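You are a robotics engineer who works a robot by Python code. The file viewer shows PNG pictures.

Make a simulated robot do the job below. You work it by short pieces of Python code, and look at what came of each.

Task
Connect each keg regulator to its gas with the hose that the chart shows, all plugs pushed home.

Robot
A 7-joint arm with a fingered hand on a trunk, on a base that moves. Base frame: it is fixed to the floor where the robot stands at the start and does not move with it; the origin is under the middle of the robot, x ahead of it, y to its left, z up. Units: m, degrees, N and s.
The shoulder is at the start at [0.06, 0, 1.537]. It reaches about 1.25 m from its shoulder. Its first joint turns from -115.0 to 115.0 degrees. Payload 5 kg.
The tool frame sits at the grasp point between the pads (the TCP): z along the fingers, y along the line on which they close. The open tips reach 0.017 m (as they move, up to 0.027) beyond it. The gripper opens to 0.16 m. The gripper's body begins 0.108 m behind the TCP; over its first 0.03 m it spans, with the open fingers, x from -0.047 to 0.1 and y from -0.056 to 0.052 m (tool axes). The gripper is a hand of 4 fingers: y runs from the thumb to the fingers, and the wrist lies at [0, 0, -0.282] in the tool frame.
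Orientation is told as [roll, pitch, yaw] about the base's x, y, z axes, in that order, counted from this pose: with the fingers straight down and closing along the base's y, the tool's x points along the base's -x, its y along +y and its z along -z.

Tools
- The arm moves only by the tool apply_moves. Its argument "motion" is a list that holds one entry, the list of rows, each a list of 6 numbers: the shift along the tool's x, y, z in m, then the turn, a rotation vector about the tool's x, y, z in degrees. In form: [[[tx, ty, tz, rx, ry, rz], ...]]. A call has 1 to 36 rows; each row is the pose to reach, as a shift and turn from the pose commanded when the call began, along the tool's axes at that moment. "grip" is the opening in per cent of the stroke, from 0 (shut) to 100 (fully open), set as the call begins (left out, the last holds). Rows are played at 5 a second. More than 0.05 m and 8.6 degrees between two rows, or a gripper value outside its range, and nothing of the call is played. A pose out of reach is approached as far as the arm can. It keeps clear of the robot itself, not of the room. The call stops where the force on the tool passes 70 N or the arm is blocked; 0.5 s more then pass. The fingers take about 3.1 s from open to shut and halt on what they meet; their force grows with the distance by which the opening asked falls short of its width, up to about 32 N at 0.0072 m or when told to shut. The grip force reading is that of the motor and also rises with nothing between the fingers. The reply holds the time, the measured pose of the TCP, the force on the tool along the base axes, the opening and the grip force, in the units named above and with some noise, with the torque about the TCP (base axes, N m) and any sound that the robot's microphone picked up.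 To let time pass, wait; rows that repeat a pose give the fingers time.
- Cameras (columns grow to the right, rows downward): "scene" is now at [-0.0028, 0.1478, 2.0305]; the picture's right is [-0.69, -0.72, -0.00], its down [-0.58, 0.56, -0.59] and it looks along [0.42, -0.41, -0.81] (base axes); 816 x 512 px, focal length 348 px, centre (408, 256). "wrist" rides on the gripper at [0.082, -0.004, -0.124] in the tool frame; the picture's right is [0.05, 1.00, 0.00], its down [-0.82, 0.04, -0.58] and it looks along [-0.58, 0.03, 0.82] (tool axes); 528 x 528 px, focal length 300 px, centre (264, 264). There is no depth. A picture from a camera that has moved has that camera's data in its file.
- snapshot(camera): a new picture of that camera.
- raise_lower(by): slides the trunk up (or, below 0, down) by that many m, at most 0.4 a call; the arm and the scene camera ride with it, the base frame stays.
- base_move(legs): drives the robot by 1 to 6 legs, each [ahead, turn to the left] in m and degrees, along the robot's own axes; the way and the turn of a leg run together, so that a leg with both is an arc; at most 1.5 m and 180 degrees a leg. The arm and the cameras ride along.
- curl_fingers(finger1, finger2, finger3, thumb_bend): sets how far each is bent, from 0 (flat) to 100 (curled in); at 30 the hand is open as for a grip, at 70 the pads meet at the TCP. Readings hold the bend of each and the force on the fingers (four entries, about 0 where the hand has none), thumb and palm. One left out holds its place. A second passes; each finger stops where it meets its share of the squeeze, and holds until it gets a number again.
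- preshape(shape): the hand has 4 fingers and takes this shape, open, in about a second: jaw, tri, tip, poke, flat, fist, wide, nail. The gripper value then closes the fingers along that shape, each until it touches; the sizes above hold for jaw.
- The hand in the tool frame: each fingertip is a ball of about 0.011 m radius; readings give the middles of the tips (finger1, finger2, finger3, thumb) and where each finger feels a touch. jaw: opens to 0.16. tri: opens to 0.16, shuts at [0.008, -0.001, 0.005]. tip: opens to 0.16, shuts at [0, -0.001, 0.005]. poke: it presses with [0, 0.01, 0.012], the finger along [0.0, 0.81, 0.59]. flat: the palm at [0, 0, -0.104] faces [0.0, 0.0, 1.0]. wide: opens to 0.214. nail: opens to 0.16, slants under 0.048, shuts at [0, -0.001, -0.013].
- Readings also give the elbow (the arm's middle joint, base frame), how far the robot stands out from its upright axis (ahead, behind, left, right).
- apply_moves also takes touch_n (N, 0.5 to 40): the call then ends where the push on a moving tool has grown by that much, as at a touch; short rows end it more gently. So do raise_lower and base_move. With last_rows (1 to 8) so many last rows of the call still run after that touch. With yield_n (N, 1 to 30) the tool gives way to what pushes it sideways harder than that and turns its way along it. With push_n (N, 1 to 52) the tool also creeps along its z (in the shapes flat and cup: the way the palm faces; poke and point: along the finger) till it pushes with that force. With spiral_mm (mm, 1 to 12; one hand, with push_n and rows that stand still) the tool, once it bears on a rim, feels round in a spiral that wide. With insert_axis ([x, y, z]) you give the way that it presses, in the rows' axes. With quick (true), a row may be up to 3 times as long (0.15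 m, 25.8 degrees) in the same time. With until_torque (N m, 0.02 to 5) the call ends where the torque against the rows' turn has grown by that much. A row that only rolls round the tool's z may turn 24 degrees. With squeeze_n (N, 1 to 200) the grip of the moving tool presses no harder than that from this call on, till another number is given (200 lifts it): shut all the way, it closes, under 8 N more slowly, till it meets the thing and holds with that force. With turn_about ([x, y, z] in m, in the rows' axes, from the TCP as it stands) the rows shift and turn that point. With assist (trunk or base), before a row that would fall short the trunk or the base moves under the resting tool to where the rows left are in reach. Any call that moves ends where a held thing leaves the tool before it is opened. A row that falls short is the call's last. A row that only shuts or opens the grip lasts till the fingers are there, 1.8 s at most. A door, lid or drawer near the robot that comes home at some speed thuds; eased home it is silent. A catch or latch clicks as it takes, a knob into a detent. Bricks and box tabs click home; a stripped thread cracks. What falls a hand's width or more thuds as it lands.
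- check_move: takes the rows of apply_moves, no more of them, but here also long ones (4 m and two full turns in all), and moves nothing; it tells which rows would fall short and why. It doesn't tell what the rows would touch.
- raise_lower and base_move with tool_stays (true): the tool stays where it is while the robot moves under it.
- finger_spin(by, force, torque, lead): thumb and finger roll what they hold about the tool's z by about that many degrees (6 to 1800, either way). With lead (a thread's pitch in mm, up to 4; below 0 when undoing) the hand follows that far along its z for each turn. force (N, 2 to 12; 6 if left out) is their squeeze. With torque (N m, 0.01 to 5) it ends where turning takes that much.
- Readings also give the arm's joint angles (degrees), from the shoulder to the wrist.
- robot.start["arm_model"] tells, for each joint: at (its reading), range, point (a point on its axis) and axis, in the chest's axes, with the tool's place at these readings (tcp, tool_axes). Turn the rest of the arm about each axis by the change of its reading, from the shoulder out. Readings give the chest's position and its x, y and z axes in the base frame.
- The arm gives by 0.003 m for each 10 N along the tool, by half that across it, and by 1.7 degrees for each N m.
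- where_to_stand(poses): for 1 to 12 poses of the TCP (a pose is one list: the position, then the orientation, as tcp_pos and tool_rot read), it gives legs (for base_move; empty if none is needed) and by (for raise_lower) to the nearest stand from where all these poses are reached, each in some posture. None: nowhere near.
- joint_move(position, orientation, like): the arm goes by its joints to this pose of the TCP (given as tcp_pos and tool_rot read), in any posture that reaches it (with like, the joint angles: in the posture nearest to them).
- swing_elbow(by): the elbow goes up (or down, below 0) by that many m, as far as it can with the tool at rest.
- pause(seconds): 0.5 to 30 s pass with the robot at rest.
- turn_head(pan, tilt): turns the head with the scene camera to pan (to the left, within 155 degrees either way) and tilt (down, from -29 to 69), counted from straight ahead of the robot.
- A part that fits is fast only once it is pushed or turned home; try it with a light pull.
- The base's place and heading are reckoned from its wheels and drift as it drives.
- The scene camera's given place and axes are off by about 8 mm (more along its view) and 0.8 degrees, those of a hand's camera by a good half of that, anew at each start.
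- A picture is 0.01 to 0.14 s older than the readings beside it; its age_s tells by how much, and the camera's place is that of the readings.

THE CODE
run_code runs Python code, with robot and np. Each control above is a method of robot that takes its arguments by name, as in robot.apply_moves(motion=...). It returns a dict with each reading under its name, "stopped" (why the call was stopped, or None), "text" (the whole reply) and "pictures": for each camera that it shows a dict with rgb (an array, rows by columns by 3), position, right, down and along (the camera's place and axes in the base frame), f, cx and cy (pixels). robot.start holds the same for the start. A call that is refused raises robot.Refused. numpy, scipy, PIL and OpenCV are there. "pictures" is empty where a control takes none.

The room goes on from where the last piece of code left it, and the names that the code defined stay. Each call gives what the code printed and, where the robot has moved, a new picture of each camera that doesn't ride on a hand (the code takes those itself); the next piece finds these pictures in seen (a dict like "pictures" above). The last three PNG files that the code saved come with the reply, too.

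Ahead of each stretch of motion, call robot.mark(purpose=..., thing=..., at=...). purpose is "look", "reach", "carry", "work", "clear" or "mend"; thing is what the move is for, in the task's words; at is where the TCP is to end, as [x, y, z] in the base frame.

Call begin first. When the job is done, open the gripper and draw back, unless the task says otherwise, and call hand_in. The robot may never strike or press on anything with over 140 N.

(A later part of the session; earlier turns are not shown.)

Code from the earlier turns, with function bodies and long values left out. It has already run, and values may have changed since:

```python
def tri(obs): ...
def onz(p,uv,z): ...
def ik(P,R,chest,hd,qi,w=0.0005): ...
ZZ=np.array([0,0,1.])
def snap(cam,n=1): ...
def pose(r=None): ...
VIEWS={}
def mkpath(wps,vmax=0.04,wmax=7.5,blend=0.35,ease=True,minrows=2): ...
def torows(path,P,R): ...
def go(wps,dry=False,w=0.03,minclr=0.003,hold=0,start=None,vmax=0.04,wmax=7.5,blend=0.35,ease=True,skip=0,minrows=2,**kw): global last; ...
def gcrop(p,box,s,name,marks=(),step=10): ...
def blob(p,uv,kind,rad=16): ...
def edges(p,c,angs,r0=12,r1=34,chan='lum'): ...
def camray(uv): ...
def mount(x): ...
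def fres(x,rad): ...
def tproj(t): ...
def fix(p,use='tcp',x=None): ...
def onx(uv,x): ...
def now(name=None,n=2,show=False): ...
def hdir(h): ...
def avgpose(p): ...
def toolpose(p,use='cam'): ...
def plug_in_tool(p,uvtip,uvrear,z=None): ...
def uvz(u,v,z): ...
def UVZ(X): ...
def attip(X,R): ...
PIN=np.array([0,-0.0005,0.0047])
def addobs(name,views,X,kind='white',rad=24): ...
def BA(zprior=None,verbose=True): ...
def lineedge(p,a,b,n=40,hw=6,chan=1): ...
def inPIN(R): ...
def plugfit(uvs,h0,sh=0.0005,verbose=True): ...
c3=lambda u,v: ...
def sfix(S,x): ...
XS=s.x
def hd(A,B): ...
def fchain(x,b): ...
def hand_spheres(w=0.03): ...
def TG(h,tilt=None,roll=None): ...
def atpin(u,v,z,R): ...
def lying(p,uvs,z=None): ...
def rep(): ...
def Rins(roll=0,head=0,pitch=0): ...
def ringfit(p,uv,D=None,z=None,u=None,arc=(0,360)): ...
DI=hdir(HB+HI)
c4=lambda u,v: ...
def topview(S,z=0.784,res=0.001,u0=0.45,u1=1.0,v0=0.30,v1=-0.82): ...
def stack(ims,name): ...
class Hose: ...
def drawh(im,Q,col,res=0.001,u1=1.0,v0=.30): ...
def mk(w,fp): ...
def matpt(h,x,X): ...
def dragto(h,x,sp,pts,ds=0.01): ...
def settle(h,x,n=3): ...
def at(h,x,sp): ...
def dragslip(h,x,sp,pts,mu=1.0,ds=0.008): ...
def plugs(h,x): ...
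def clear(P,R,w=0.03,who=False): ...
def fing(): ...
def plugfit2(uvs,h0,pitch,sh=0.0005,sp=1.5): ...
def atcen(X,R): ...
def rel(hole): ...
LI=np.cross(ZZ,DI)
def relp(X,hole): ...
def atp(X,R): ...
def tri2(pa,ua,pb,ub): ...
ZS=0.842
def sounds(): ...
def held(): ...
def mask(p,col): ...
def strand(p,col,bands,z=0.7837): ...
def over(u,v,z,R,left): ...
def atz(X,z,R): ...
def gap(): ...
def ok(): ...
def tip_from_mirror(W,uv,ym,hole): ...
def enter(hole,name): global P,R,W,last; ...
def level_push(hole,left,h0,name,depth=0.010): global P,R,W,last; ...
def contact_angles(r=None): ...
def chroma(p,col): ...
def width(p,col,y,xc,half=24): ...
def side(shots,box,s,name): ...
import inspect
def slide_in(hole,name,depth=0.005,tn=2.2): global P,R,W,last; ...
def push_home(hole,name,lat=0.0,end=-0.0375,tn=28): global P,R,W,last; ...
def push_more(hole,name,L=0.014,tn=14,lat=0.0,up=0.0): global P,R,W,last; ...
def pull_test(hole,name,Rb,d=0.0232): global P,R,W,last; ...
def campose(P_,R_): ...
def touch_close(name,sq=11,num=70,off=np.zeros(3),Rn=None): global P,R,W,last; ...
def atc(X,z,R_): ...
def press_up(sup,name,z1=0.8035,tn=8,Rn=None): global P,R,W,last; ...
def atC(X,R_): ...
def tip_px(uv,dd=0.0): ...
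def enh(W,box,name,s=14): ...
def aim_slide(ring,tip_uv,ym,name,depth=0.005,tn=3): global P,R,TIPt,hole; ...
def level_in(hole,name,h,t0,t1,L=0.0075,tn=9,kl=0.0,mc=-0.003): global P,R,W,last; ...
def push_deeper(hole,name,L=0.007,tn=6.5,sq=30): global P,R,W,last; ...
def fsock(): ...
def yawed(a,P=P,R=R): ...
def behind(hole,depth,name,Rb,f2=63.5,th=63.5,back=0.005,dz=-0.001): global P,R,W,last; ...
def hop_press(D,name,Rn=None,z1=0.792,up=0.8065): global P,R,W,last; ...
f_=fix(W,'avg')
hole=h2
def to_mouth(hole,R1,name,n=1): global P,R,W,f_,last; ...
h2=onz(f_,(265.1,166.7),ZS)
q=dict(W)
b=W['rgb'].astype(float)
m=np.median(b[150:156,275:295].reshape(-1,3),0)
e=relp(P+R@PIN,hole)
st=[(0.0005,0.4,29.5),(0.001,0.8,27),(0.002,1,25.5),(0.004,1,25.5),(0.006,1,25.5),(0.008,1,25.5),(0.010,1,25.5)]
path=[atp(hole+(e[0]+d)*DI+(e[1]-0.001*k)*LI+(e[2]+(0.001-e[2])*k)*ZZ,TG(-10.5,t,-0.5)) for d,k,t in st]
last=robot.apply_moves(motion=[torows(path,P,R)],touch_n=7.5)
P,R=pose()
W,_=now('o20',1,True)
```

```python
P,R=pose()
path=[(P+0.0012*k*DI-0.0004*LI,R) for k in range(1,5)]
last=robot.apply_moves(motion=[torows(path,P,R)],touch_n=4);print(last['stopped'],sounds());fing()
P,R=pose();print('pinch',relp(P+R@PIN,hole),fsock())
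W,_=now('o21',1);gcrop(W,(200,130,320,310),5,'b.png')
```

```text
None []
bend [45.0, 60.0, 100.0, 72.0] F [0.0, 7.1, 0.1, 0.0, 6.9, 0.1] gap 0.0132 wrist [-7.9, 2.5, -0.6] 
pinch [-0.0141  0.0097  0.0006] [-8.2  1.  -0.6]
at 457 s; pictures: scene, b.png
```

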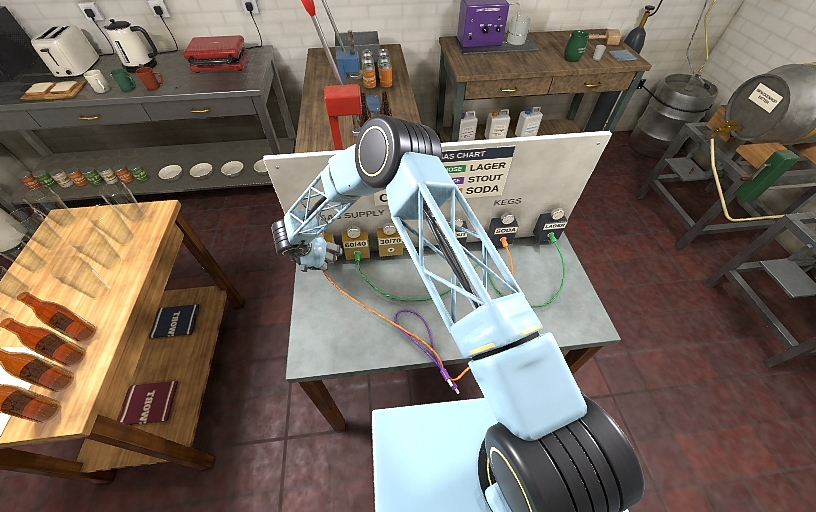

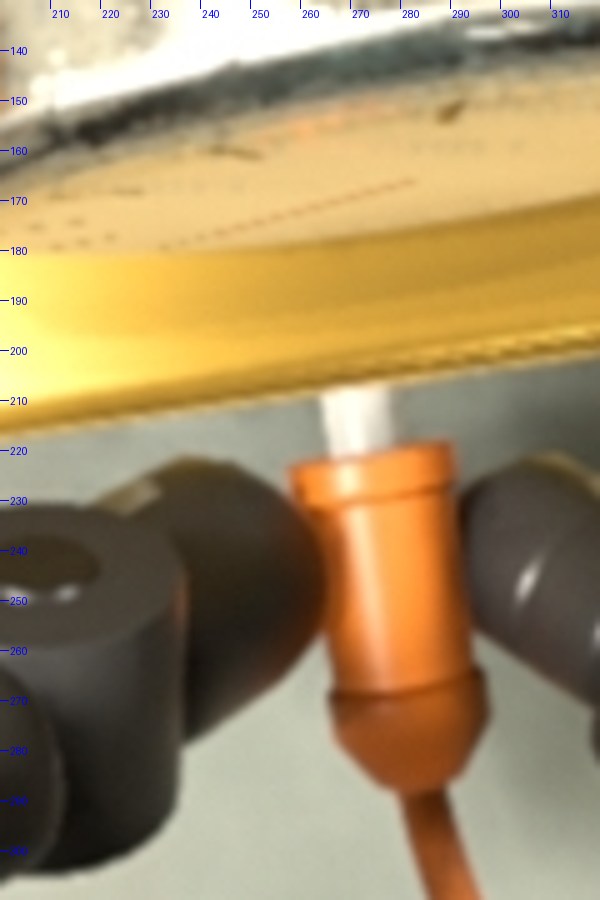

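```python
P,R=pose()
last=robot.apply_moves(motion=[torows([(P-0.005*DI,R)],P,R)]);fing()
behind(hole,0.0122,'o22',TG(0,33,-0.5),58.5,66,back=0.006,dz=0.001)
```

```text
bend [45.0, 60.0, 100.0, 71.0] F [0.0, 6.1, 0.0, 0.0, 7.8, 0.1] gap 0.0134 wrist [0.2, 1.2, 0.1] 
bend [45.0, 56.0, 100.0, 65.0] F [0.0, 0.0, 0.0, 0.0, 0.0, 0.0] gap 0.0375 wrist [-0.4, 0.5, -0.3] 
6 rows, clearance {'table': 0.0473, 'board/blocks': 0.0016}
{'stopped': None, 'time': 460.0, 'tcp_pos': [0.8746, -0.0077, 0.8493], 'tool_rot': [-0.5, 32.9, 167.9], 'wrist_force': [-0.4, -0.1, 0.8], 'wrist_torque': [0.01, 0.01, -0.03], 'gripper_width': 0.0715, 'finger_force': 0.1, 'joint angles': [-18.4, 65.9, 25.7, 97.6, 67.4, -38.4, 39.7]}
bend [45.0, 58.0, 100.0, 66.0] F [0.0, 0.1, 0.0, 0.1, 0.0, 0.1] gap 0.0339 wrist [-0.4, -0.1, 0.8] 
pinch [-0.0498 -0.0011  0.0034]
at 460 s; pictures: scene, a.png
```

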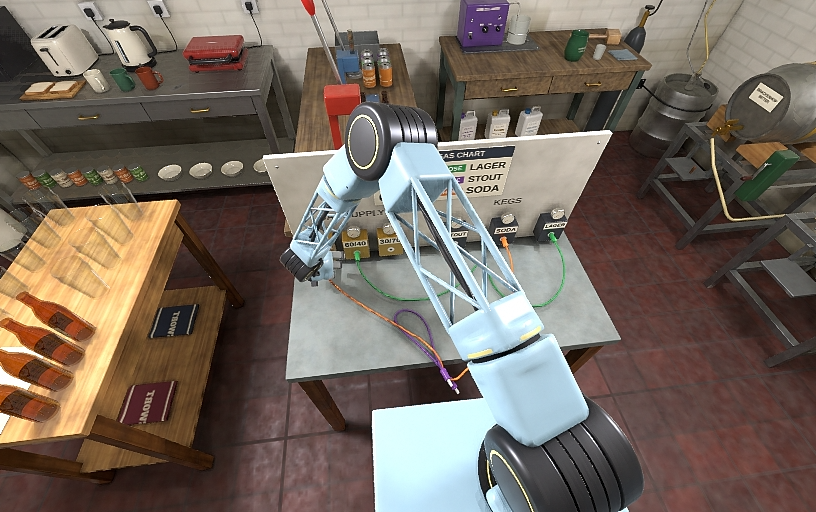

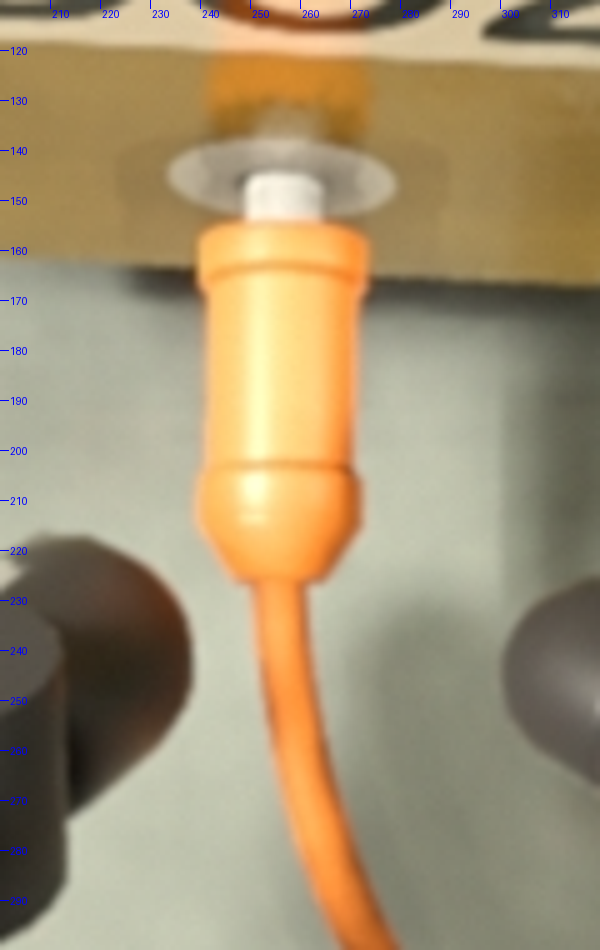

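```python
P,R=pose();e=relp(P+R@PIN,hole)
last=robot.apply_moves(motion=[torows([(P+0.001*DI+(0.0003-e[2])*ZZ,R)],P,R)])
last=robot.curl_fingers(finger2=71.5,thumb_bend=70);fing()
P,R=pose();print('pinch',relp(P+R@PIN,hole),fsock())
W,_=now('o23',1);gcrop(W,(200,120,320,300),5,'a.png')
```

```text
bend [45.0, 68.0, 100.0, 70.0] F [0.0, 0.0, 0.1, 0.0, 0.2, 0.0] gap 0.0062 wrist [-1.3, -0.2, -0.1] 
pinch [-0.0491 -0.0015 -0.0008] [0.1 0.1 0.1]
at 462 s; pictures: scene, a.png
```

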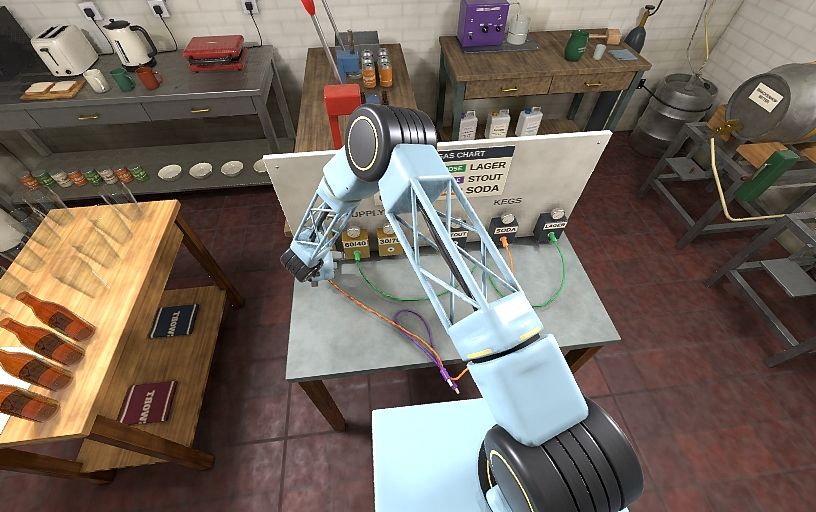

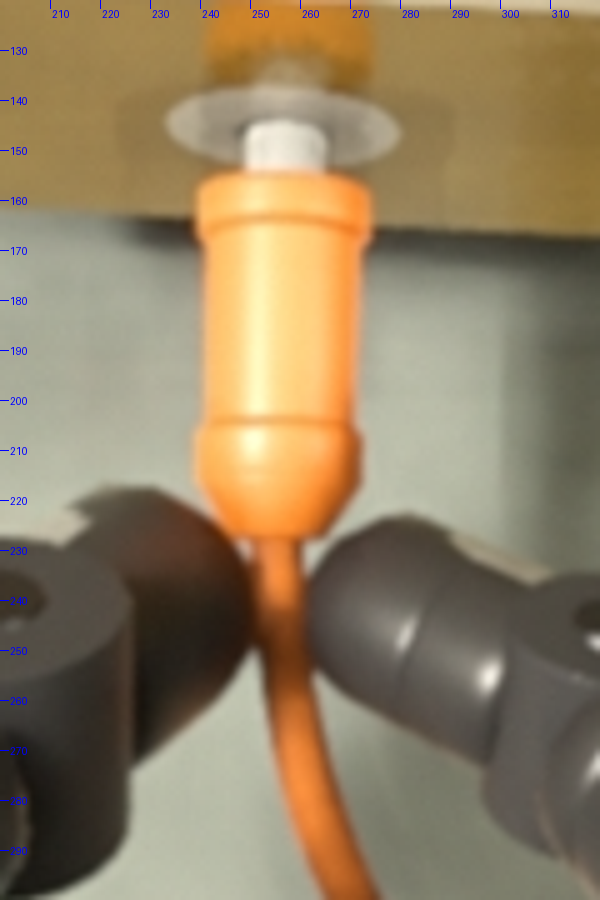

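```python
robot.mark(purpose='work',thing='push the orange plug home in CO2',at=[float(x) for x in P+0.011*DI])
P,R=pose()
path=[(P+0.0007*ZZ+d*DI,R) for d in np.arange(0.002,0.0241,0.002)]
last=robot.apply_moves(motion=[torows(path,P,R)],touch_n=27);print(last['stopped'],sounds());fing()
P,R=pose();print('pinch',relp(P+R@PIN,hole),fsock())
W,_=now('o24',1);gcrop(W,(200,120,320,300),5,'a.png')
```

```text
stopped in row 12: the force on the tool changed by as much as was asked; the commanded pose now lies on the row's line, as far along as the tool got ['heard: snap']
bend [45.0, 70.0, 100.0, 69.0] F [0.1, 1.4, 0.0, 0.1, 2.3, 0.0] gap 0.0042 wrist [-8.6, 1.1, 2.0] 
pinch [-0.0398 -0.0006 -0.0001] [-8.7 -0.5  2. ]
at 465 s; pictures: scene, a.png
```

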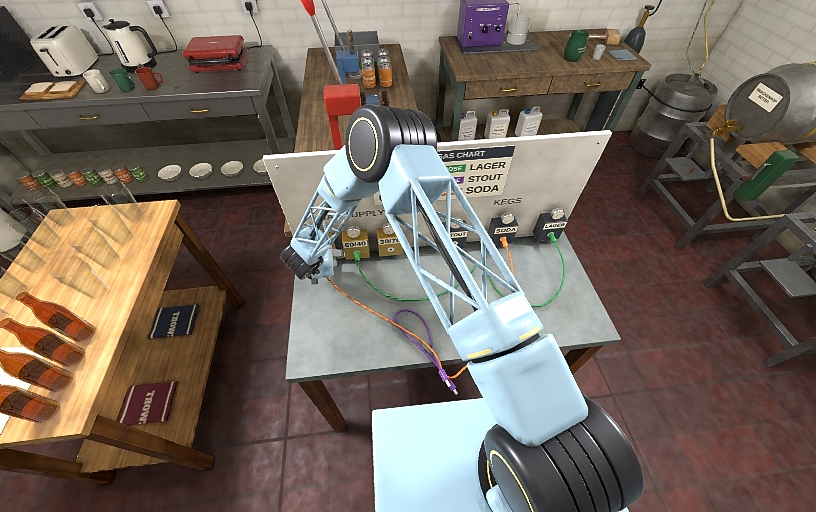

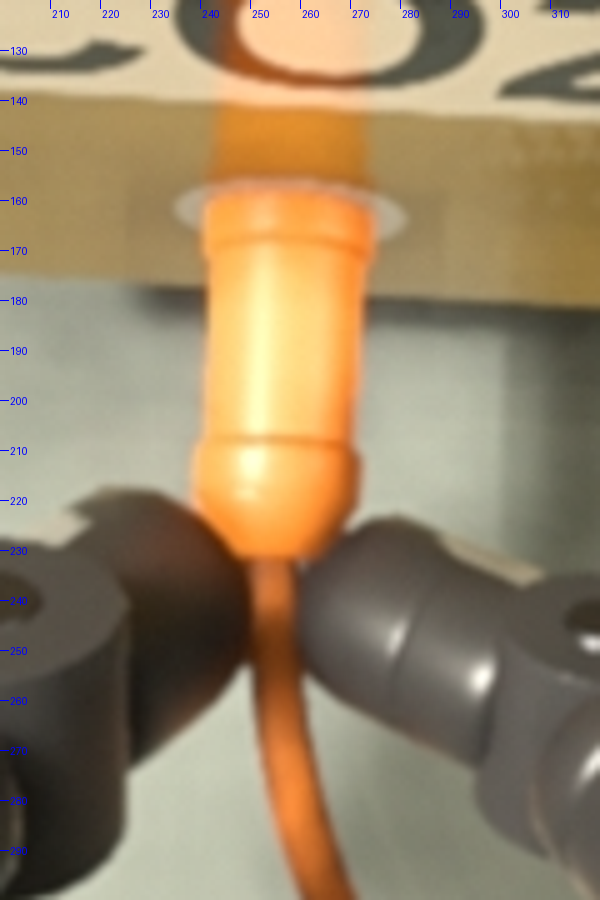

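```python
pull_test(hole,'o25',TG(-5,35,-0.5),d=0.0235)
S=snap('scene',4);topview(S).save('t.png');gcrop(S,(380,290,500,410),7,'b.png')
```

```text
bend [45.0, 64.0, 100.0, 64.0] F [0.1, 0.0, 0.0, 0.0, 0.0, 0.0] gap 0.0244 wrist [-0.8, -0.1, 0.1] 
2 rows, clearance {'table': 0.0475, 'board/blocks': 0.0057}
{'stopped': None, 'time': 466.9, 'tcp_pos': [0.9013, -0.0106, 0.848], 'tool_rot': [-0.9, 35.0, 162.3], 'wrist_force': [0.1, 0.0, -0.2], 'wrist_torque': [-0.02, -0.01, 0.01], 'gripper_width': 0.0751, 'finger_force': 0.0, 'joint angles': [-19.6, 67.7, 25.3, 92.9, 71.1, -40.8, 40.1]}
bend [45.0, 66.0, 100.0, 68.0] F [0.0, 11.2, 0.0, 0.0, 10.9, 0.0] gap 0.0133 wrist [-0.9, 0.0, 0.4] 
pinch [-0.0237  0.0008  0.0021]
stopped in row 4: the force on the tool changed by as much as was asked; the commanded pose now lies on the row's line, as far along as the tool got []
bend [45.0, 66.0, 100.0, 68.0] F [0.0, 11.5, 0.1, 0.0, 11.2, 0.0] gap 0.0124 wrist [0.7, -1.0, 0.0] 
pinch [-0.0239  0.0008  0.0016]
at 469 s; pictures: scene, a.png, t.png, b.png
```

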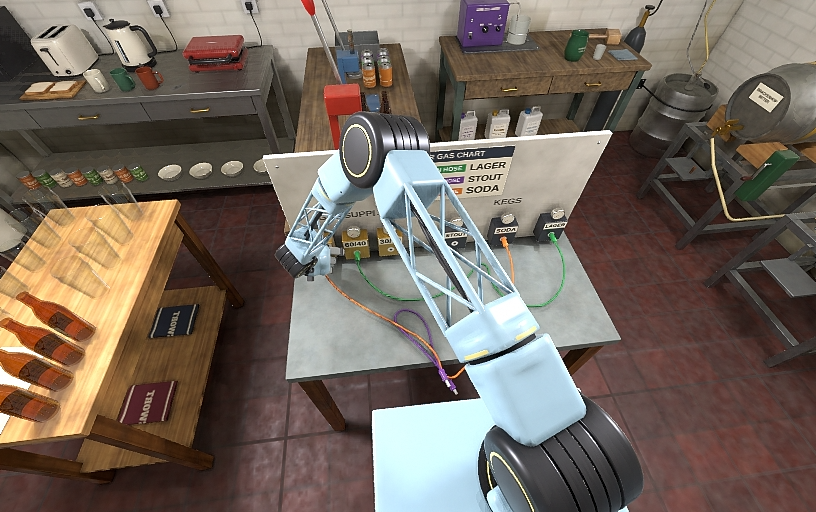

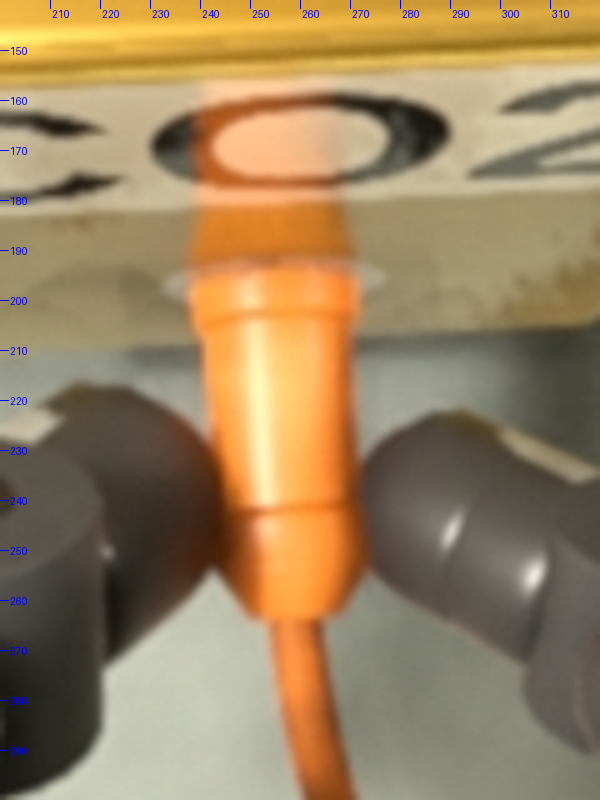

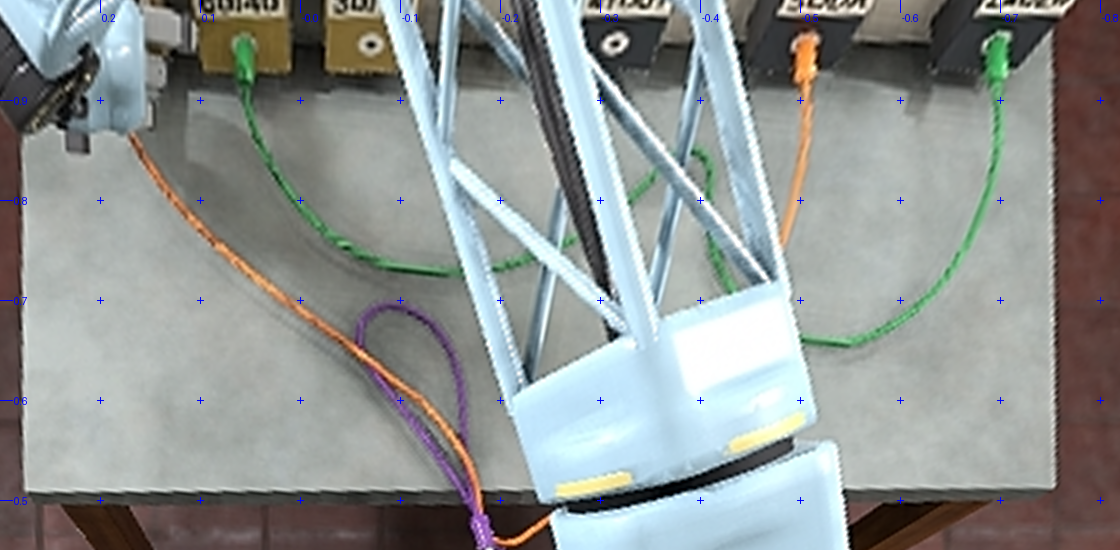

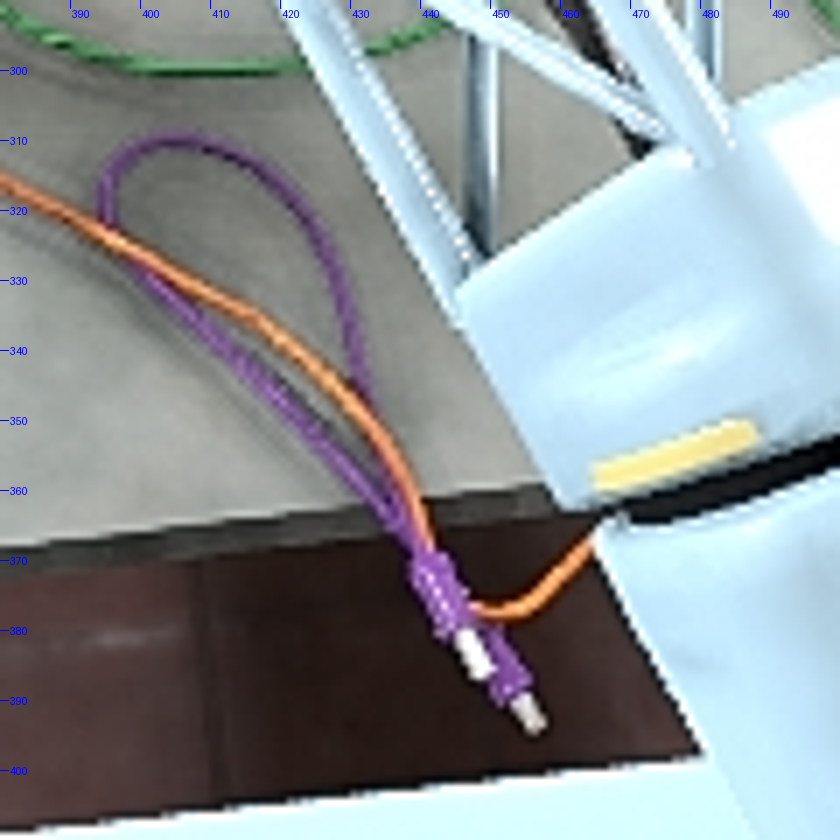

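```python
am=robot.start['arm_model']
print(am if not isinstance(am,dict) else {k:(v if k!='joints' else '') for k,v in am.items()})
for j in (am['joints'] if isinstance(am,dict) and 'joints' in am else []):print(j)
fs=sfix(S,XS);print(UVZ(np.array(fs['position'])))
for z in (0.78,0.75,0.72):
    print(z,[UVZ(onz(fs,uv,z))[:2] for uv in ((440.5,369),(449,387),(447.5,377),(457,394.5))])
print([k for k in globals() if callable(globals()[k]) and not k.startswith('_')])
```

```text
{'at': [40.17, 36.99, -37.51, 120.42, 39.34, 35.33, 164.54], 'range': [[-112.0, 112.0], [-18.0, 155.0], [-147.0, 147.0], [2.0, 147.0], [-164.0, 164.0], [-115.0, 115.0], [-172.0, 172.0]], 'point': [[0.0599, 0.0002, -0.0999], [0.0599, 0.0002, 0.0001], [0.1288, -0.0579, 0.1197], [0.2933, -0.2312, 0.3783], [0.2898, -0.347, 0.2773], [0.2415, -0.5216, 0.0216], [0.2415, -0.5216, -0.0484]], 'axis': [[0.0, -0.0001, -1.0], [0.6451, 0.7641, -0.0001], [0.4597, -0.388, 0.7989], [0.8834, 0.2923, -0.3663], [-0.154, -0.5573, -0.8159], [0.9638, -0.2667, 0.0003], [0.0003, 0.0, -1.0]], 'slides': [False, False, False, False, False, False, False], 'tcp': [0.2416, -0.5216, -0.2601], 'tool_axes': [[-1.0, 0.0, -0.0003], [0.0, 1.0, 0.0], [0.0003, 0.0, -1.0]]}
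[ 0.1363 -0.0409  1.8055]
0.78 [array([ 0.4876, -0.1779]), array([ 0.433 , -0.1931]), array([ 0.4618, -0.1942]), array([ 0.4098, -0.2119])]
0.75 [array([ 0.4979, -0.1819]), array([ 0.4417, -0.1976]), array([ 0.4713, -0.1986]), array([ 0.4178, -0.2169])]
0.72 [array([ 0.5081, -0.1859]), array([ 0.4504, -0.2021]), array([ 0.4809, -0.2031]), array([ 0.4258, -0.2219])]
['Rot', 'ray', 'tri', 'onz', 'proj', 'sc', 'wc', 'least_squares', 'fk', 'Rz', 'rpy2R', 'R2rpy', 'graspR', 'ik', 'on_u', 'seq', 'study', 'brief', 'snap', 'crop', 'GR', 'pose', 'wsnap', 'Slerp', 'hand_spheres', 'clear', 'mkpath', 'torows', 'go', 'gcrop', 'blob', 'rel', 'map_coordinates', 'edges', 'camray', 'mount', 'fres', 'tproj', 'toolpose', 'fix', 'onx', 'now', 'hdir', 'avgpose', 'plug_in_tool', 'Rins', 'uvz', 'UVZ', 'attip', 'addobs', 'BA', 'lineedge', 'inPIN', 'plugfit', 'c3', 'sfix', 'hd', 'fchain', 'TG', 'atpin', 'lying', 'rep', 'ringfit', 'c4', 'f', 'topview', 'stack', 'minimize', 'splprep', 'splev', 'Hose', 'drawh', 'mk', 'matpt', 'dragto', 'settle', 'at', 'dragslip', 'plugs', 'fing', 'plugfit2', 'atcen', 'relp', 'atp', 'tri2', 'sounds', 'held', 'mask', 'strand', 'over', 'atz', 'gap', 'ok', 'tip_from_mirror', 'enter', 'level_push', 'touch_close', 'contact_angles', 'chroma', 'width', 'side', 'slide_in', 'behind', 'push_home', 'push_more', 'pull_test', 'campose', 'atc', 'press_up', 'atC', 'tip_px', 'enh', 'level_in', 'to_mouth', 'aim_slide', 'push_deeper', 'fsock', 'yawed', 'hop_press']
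at 469 s; pictures: none, as the robot has not moved
```

```python
P,R=pose()
for t in (15,28,38):
    wps=[atp(hole-0.06*DI+0.03*ZZ,TG(-5,36,-1)),atpin(0.72,0.06,0.92,TG(-55,30,-1)),atpin(0.59,-0.11,0.905,TG(-120,t,-1)),atpin(0.51,-0.17,0.86,TG(-160,t,-1)),atpin(0.47,-0.185,0.78,TG(-168,t,-1))]
    path=go(wps,start=(P,R),vmax=0.045,wmax=8,w=0.028,dry=True)
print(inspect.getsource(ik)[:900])
```

```text
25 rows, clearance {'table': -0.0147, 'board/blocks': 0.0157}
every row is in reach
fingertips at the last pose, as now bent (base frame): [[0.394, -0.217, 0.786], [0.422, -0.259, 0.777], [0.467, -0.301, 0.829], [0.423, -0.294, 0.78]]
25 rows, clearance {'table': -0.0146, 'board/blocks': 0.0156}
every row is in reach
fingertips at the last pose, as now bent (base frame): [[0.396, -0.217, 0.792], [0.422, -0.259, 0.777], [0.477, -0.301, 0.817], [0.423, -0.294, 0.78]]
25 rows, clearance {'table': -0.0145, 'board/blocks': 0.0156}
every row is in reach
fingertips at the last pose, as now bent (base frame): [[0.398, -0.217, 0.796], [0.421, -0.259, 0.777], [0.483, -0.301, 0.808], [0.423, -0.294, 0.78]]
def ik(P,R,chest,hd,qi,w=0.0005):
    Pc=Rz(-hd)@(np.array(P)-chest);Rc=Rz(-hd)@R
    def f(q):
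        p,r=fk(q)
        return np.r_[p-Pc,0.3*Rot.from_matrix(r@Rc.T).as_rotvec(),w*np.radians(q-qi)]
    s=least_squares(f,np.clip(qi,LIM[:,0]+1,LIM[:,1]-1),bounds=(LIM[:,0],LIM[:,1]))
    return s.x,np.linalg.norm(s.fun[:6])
at 469 s; pictures: scene
```

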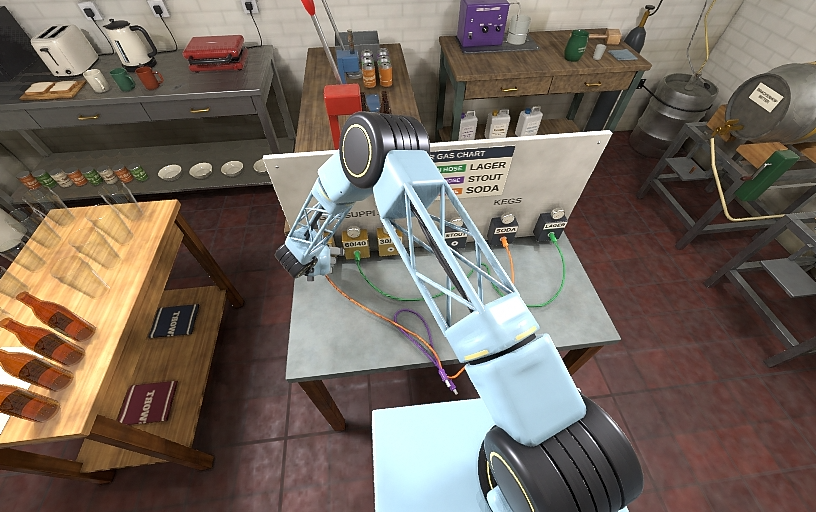

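```python
robot.mark(purpose='clear',thing='orange plug in CO2',at=[float(x) for x in atp(hole-0.06*DI+0.03*ZZ,TG(-5,36,-1))[0]])
last=robot.curl_fingers(finger2=63.5,thumb_bend=63.5);fing()
P,R=pose()
robot.mark(purpose='reach',thing='purple hose plug at the table edge',at=[float(x) for x in atpin(0.47,-0.185,0.78,TG(-165,28,-1))[0]])
wps=[atp(hole-0.06*DI+0.03*ZZ,TG(-5,36,-1)),atpin(0.73,0.05,0.915,TG(-60,32,-1)),atpin(0.60,-0.115,0.88,TG(-135,30,-1))]
go(wps,start=(P,R),vmax=0.04,wmax=8,w=0.028,squeeze_n=14);fing()
W,_=now('p1',2,True);S=snap('scene',3);gcrop(S,(380,290,500,410),7,'b.png')
```

```text
bend [45.0, 63.0, 100.0, 62.0] F [0.1, 0.1, 0.1, 0.0, 0.0, 0.0] gap 0.0322 wrist [-0.3, -0.1, 0.0] 
20 rows, clearance {'table': 0.0603, 'board/blocks': 0.0141}
{'stopped': None, 'time': 474.6, 'tcp_pos': [0.5664, -0.2349, 0.8857], 'tool_rot': [-1.3, 30.0, 32.8], 'wrist_force': [0.1, 0.3, 0.2], 'wrist_torque': [-0.01, 0.03, -0.01], 'gripper_width': 0.0771, 'finger_force': 0.0, 'joint angles': [0.5, 58.3, 28.8, 114.7, 132.2, -53.7, 110.1]}
bend [45.0, 63.0, 100.0, 63.0] F [0.0, 0.0, 0.0, 0.0, 0.1, 0.1] gap 0.0291 wrist [0.1, 0.3, 0.2]
at 475 s; pictures: scene, w.png, b.png
```

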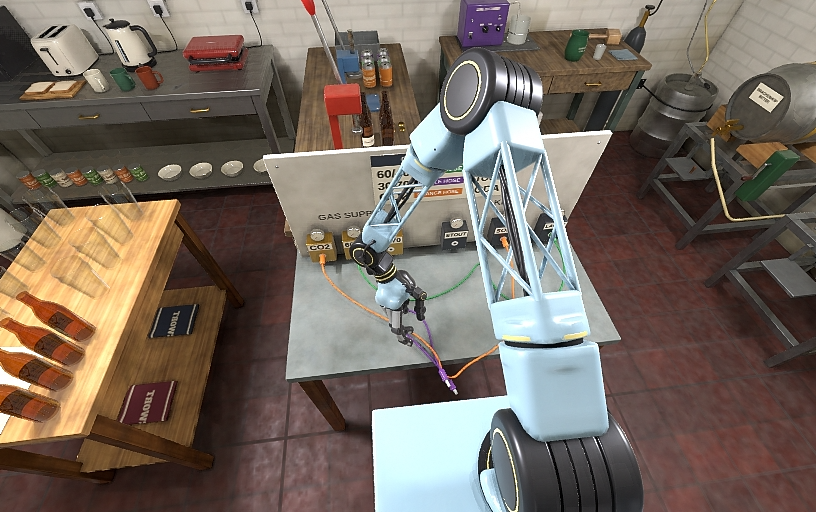

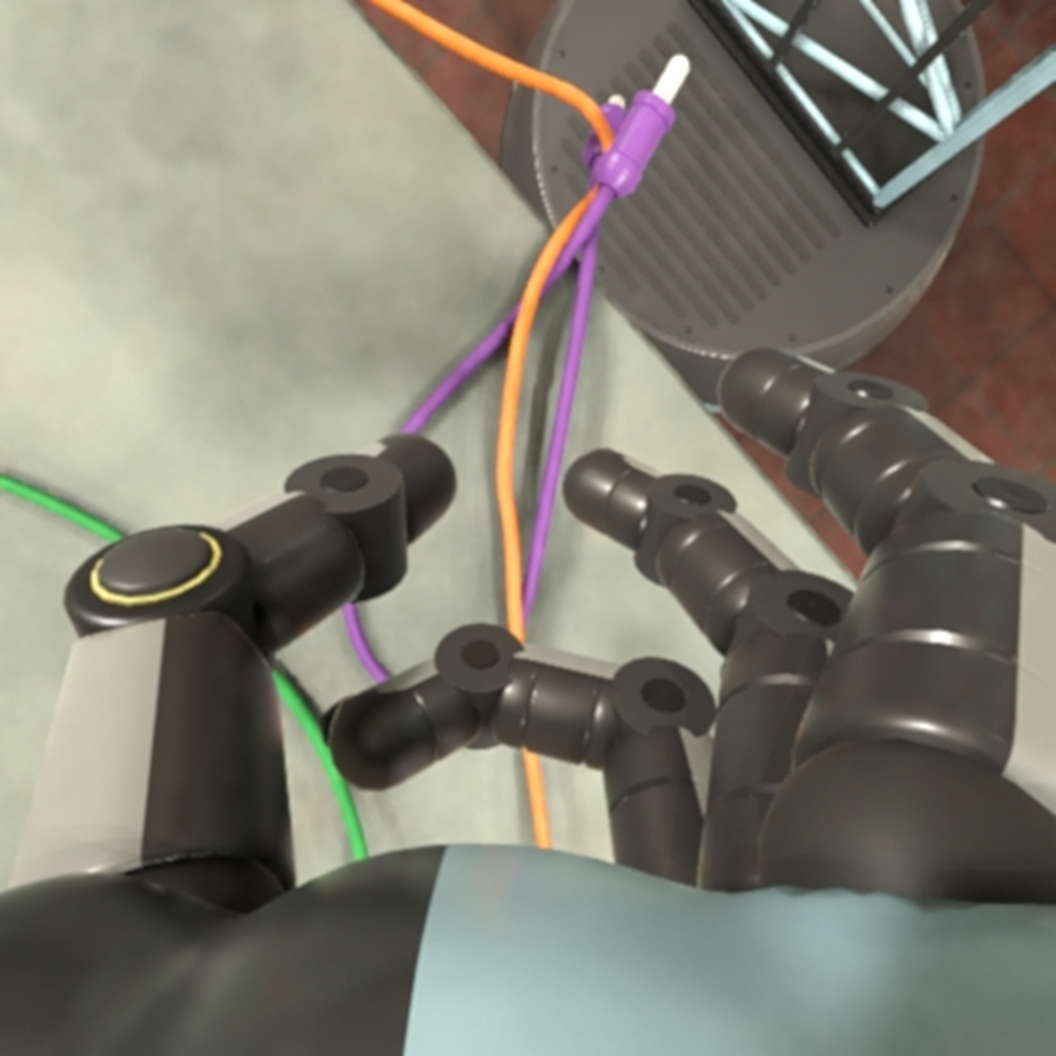

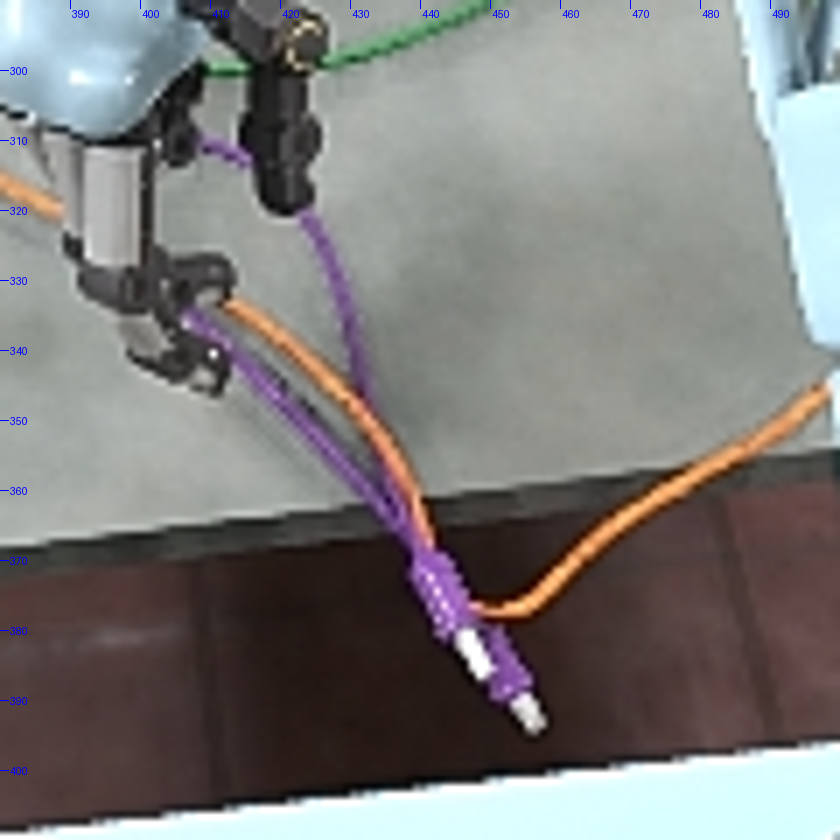

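```python
W,_=now('p1',5);gcrop(W,(235,15,365,185),6,'a.png')
S=snap('scene',8);gcrop(S,(425,350,475,400),18,'b.png',step=5)
```

```text
at 475 s; pictures: a.png, b.png
```

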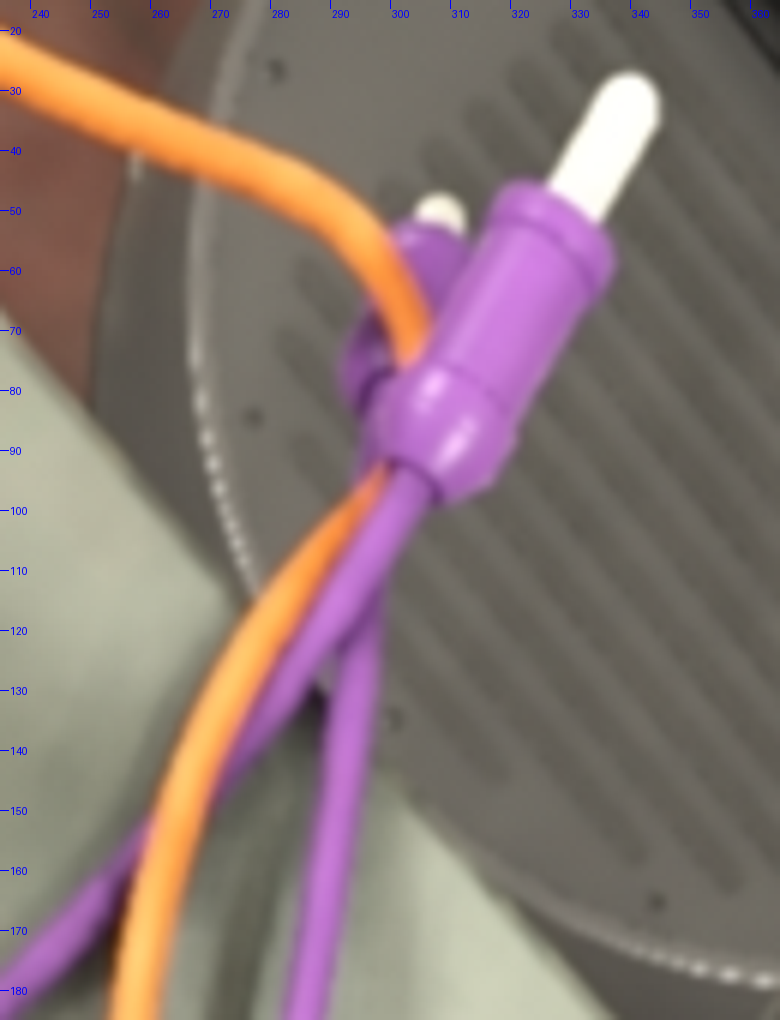

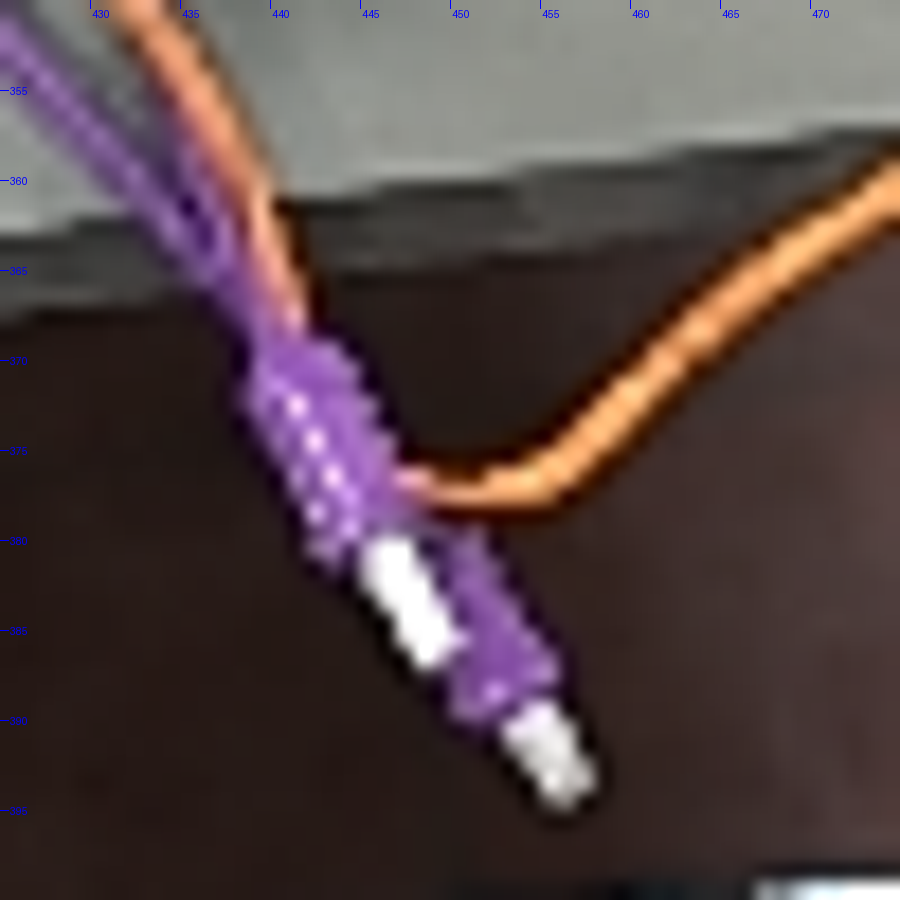

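```python
f_=fix(W,'avg');fs=sfix(S,XS)
pts={'tip1':((340.5,30),(449.4,386.3)),'fl1':((328,52),(445.8,379.5)),'rear1':((304,95),(440.3,369)),'tip2':((308.5,50),(457,394)),'fl2':((306,56),(454,389.3)),'rear2':((298,84),(448.5,378.5)),'obend':((296,54),(454,377.5))}
TP={}
for k,(a,b) in pts.items():
    X,r=tri([(f_,a),(fs,b)]);TP[k]=X;print(k,UVZ(X),r)
for a,b in (('tip1','rear1'),('tip2','rear2')):
    d=TP[a]-TP[b];print(np.linalg.norm(d),hd(TP[a],TP[b]),np.degrees(np.arcsin(d[2]/np.linalg.norm(d))))
print([UVZ(onz(f_,uv,0.781)) for uv in ((235,67),(272,113),(325,168))])
topview(S).save('t.png')
```

```text
tip1 [ 0.4363 -0.197   0.7767] [0.002, 0.002]
fl1 [ 0.4561 -0.19    0.7789] [0.0022, 0.0022]
rear1 [ 0.4903 -0.1796  0.7733] [0.0017, 0.0017]
tip2 [ 0.4312 -0.2261  0.7074] [0.0021, 0.0021]
fl2 [ 0.4427 -0.2186  0.7196] [0.0028, 0.0028]
rear2 [ 0.4719 -0.2031  0.7327] [0.0002, 0.0002]
obend [ 0.4659 -0.2167  0.7553] [0.0, 0.0]
0.05683994922403048 -162.2 3.4237844544190574
0.05322927626637761 -150.5 -28.42295048918148
[array([ 0.5212, -0.2325,  0.781 ]), array([ 0.5224, -0.1861,  0.781 ]), array([ 0.5183, -0.1239,  0.781 ])]
at 475 s; pictures: t.png
```

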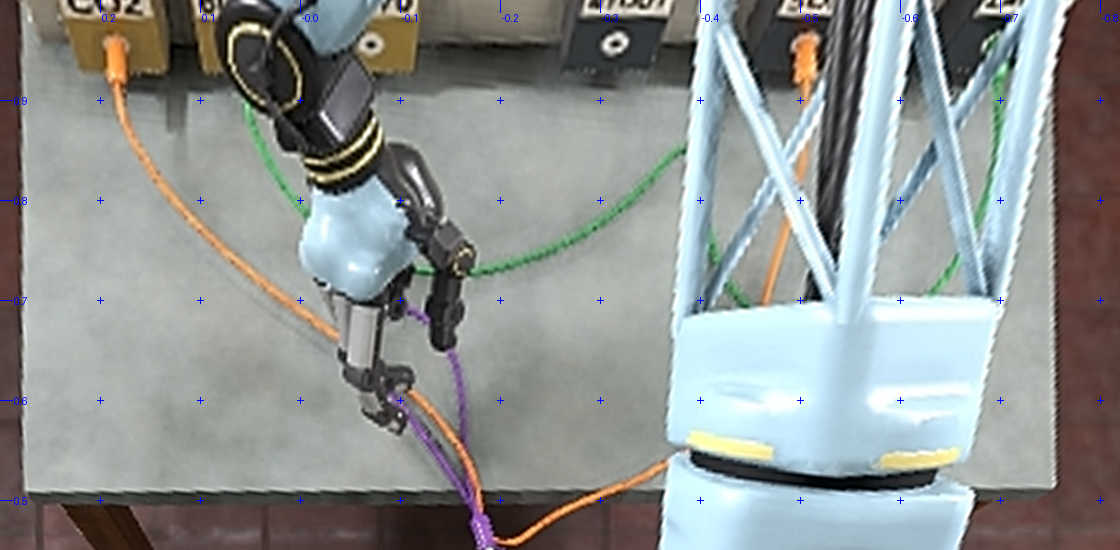

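```python
d1=TP['tip1']-TP['rear1'];d1/=np.linalg.norm(d1);T1=(TP['tip1']+TP['rear1'])/2+0.0285*d1;G=T1-0.038*d1;print(UVZ(G))
P,R=pose();Rg=TG(-165,31,-1);dh_=d1.copy();dh_[2]=0
go([atpin(0.53,-0.165,0.845,TG(-158,31,-1)),atp(G+0.032*ZZ-0.012*dh_,Rg)],start=(P,R),vmax=0.03,w=0.028);fing()
W,_=now('p2',3,True);gcrop(W,(190,140,330,330),5,'a.png');P,R=pose();print(UVZ(P+R@PIN))
```

```text
[ 0.4723 -0.1854  0.7744]
7 rows, clearance {'table': 0.0119, 'board/blocks': 0.1986}
{'stopped': None, 'time': 476.3, 'tcp_pos': [0.4387, -0.2766, 0.8101], 'tool_rot': [-1.3, 31.1, 2.8], 'wrist_force': [0.1, 0.0, 0.4], 'wrist_torque': [-0.05, 0.0, 0.03], 'gripper_width': 0.0771, 'finger_force': 0.0, 'joint angles': [7.2, 63.5, 20.2, 124.8, 135.9, -34.3, 127.6]}
bend [45.0, 63.0, 100.0, 63.0] F [0.1, 0.1, 0.0, 0.0, 0.1, 0.1] gap 0.0291 wrist [0.1, 0.0, 0.4] 
[ 0.4835 -0.1831  0.8061]
at 476 s; pictures: scene, w.png, a.png
```

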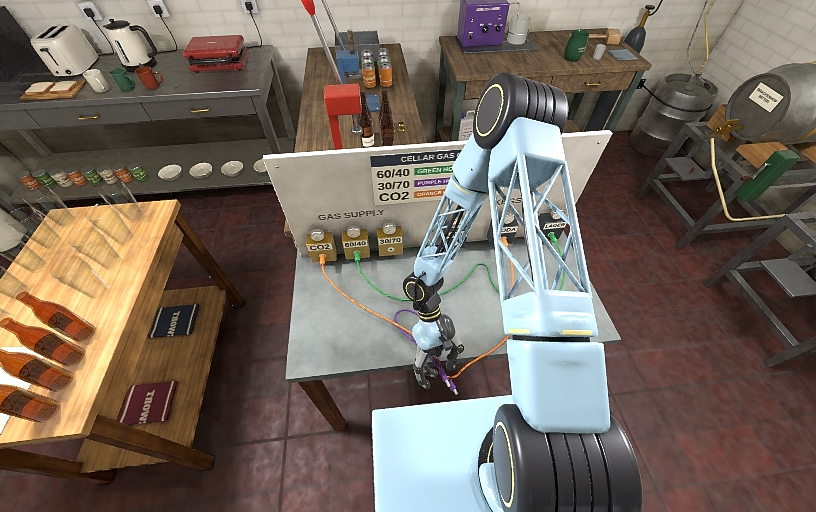

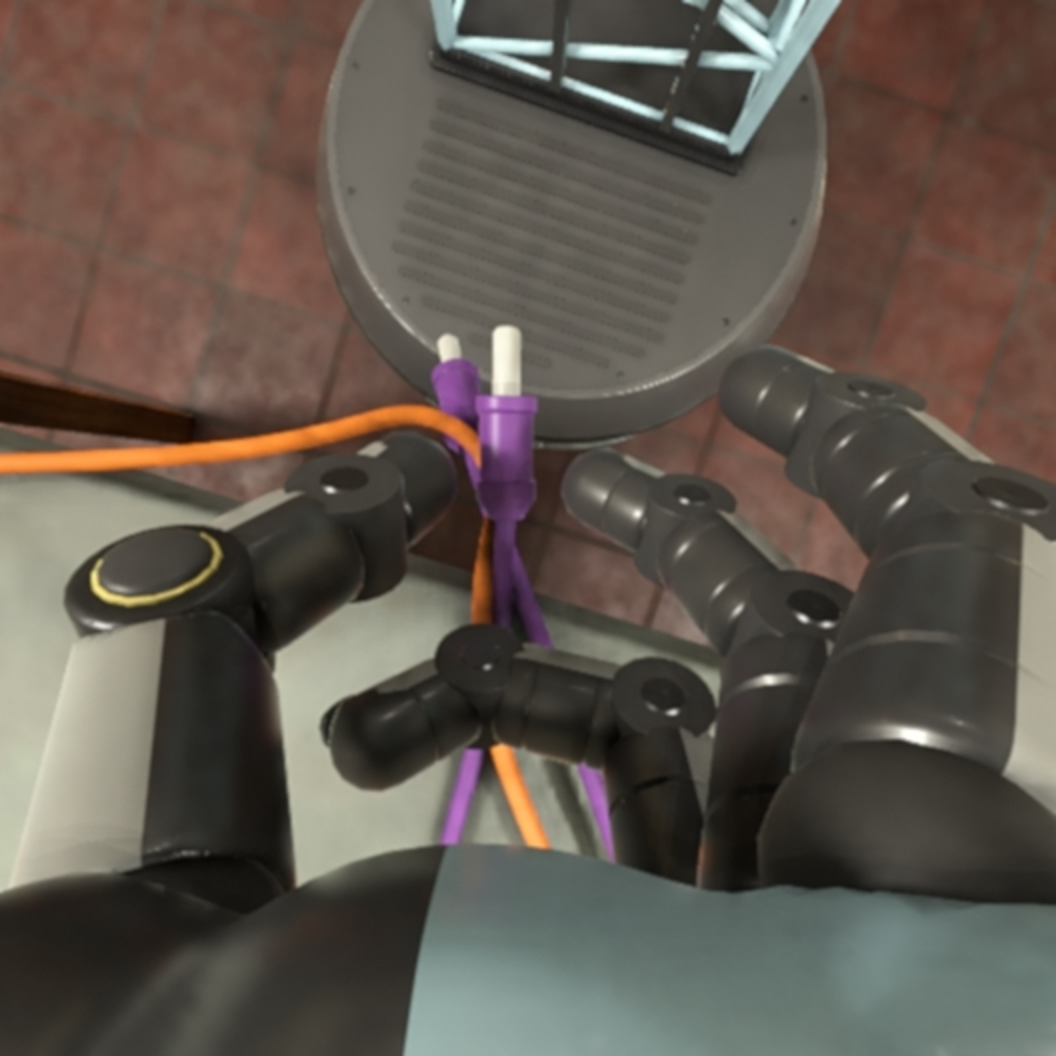

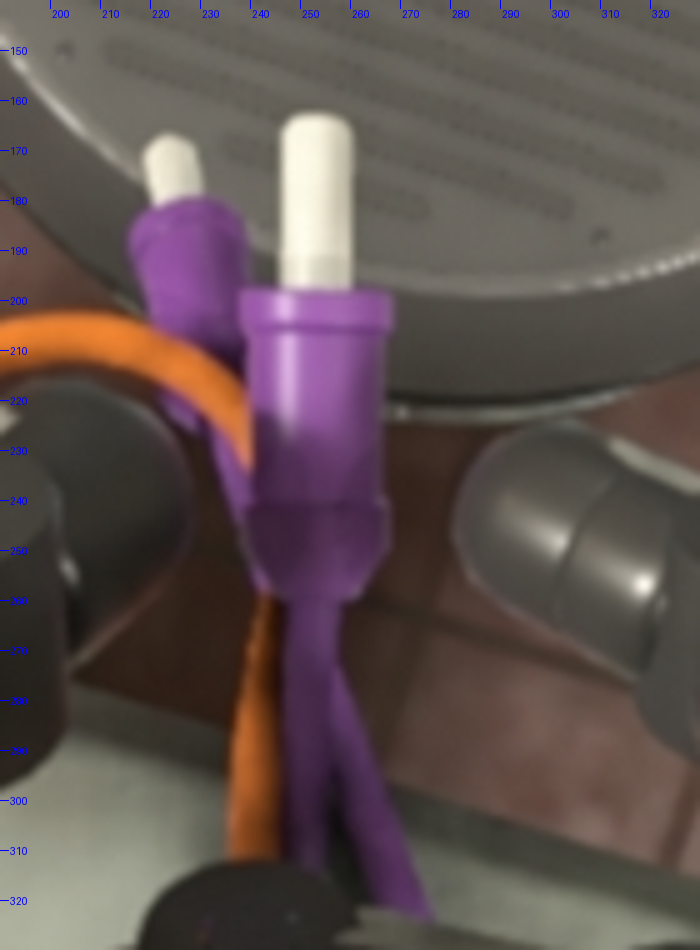

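```python
fa=fix(VIEWS['p1'],'avg');fb=fix(W,'avg')
pts={'tip1':((340,30.5),(253.5,163.5)),'flc1':((326.5,54),(253.2,202.5)),'boot1':((309,85),(253,246)),'rear1':((304.5,94.5),(252.5,259.5)),'tip2':((308.5,51),(223.5,169)),'obend':((296,54),(222,211))}
for k,(a,b) in pts.items():
    X,r=tri([(fa,a),(fb,b)]);TP[k]=X;print(k,UVZ(X),r)
d=TP['tip1']-TP['rear1'];print(np.linalg.norm(d),hd(TP['tip1'],TP['rear1']),np.degrees(np.arcsin(d[2]/np.linalg.norm(d))))
print(UVZ(np.array(fb['position'])),[UVZ(onz(fb,uv,0.781)) for uv in ((100,245),(215,288),(330,323))])
```

```text
tip1 [ 0.439  -0.1979  0.7801] [0.0001, 0.0001]
flc1 [ 0.4611 -0.1905  0.7843] [0.0002, 0.0002]
boot1 [ 0.4853 -0.1828  0.7807] [0.0001, 0.0001]
rear1 [ 0.4929 -0.1801  0.7803] [0.0006, 0.0006]
tip2 [ 0.4344 -0.2264  0.7119] [0.0004, 0.0004]
obend [ 0.4714 -0.2103  0.7688] [0.0017, 0.0017]
0.056820020984846134 -161.8 -0.27700762184877153
[ 0.4821 -0.179   0.9616] [array([ 0.5135, -0.2698,  0.781 ]), array([ 0.5167, -0.1968,  0.781 ]), array([ 0.5153, -0.1234,  0.781 ])]
at 476 s; pictures: none, as the robot has not moved
```

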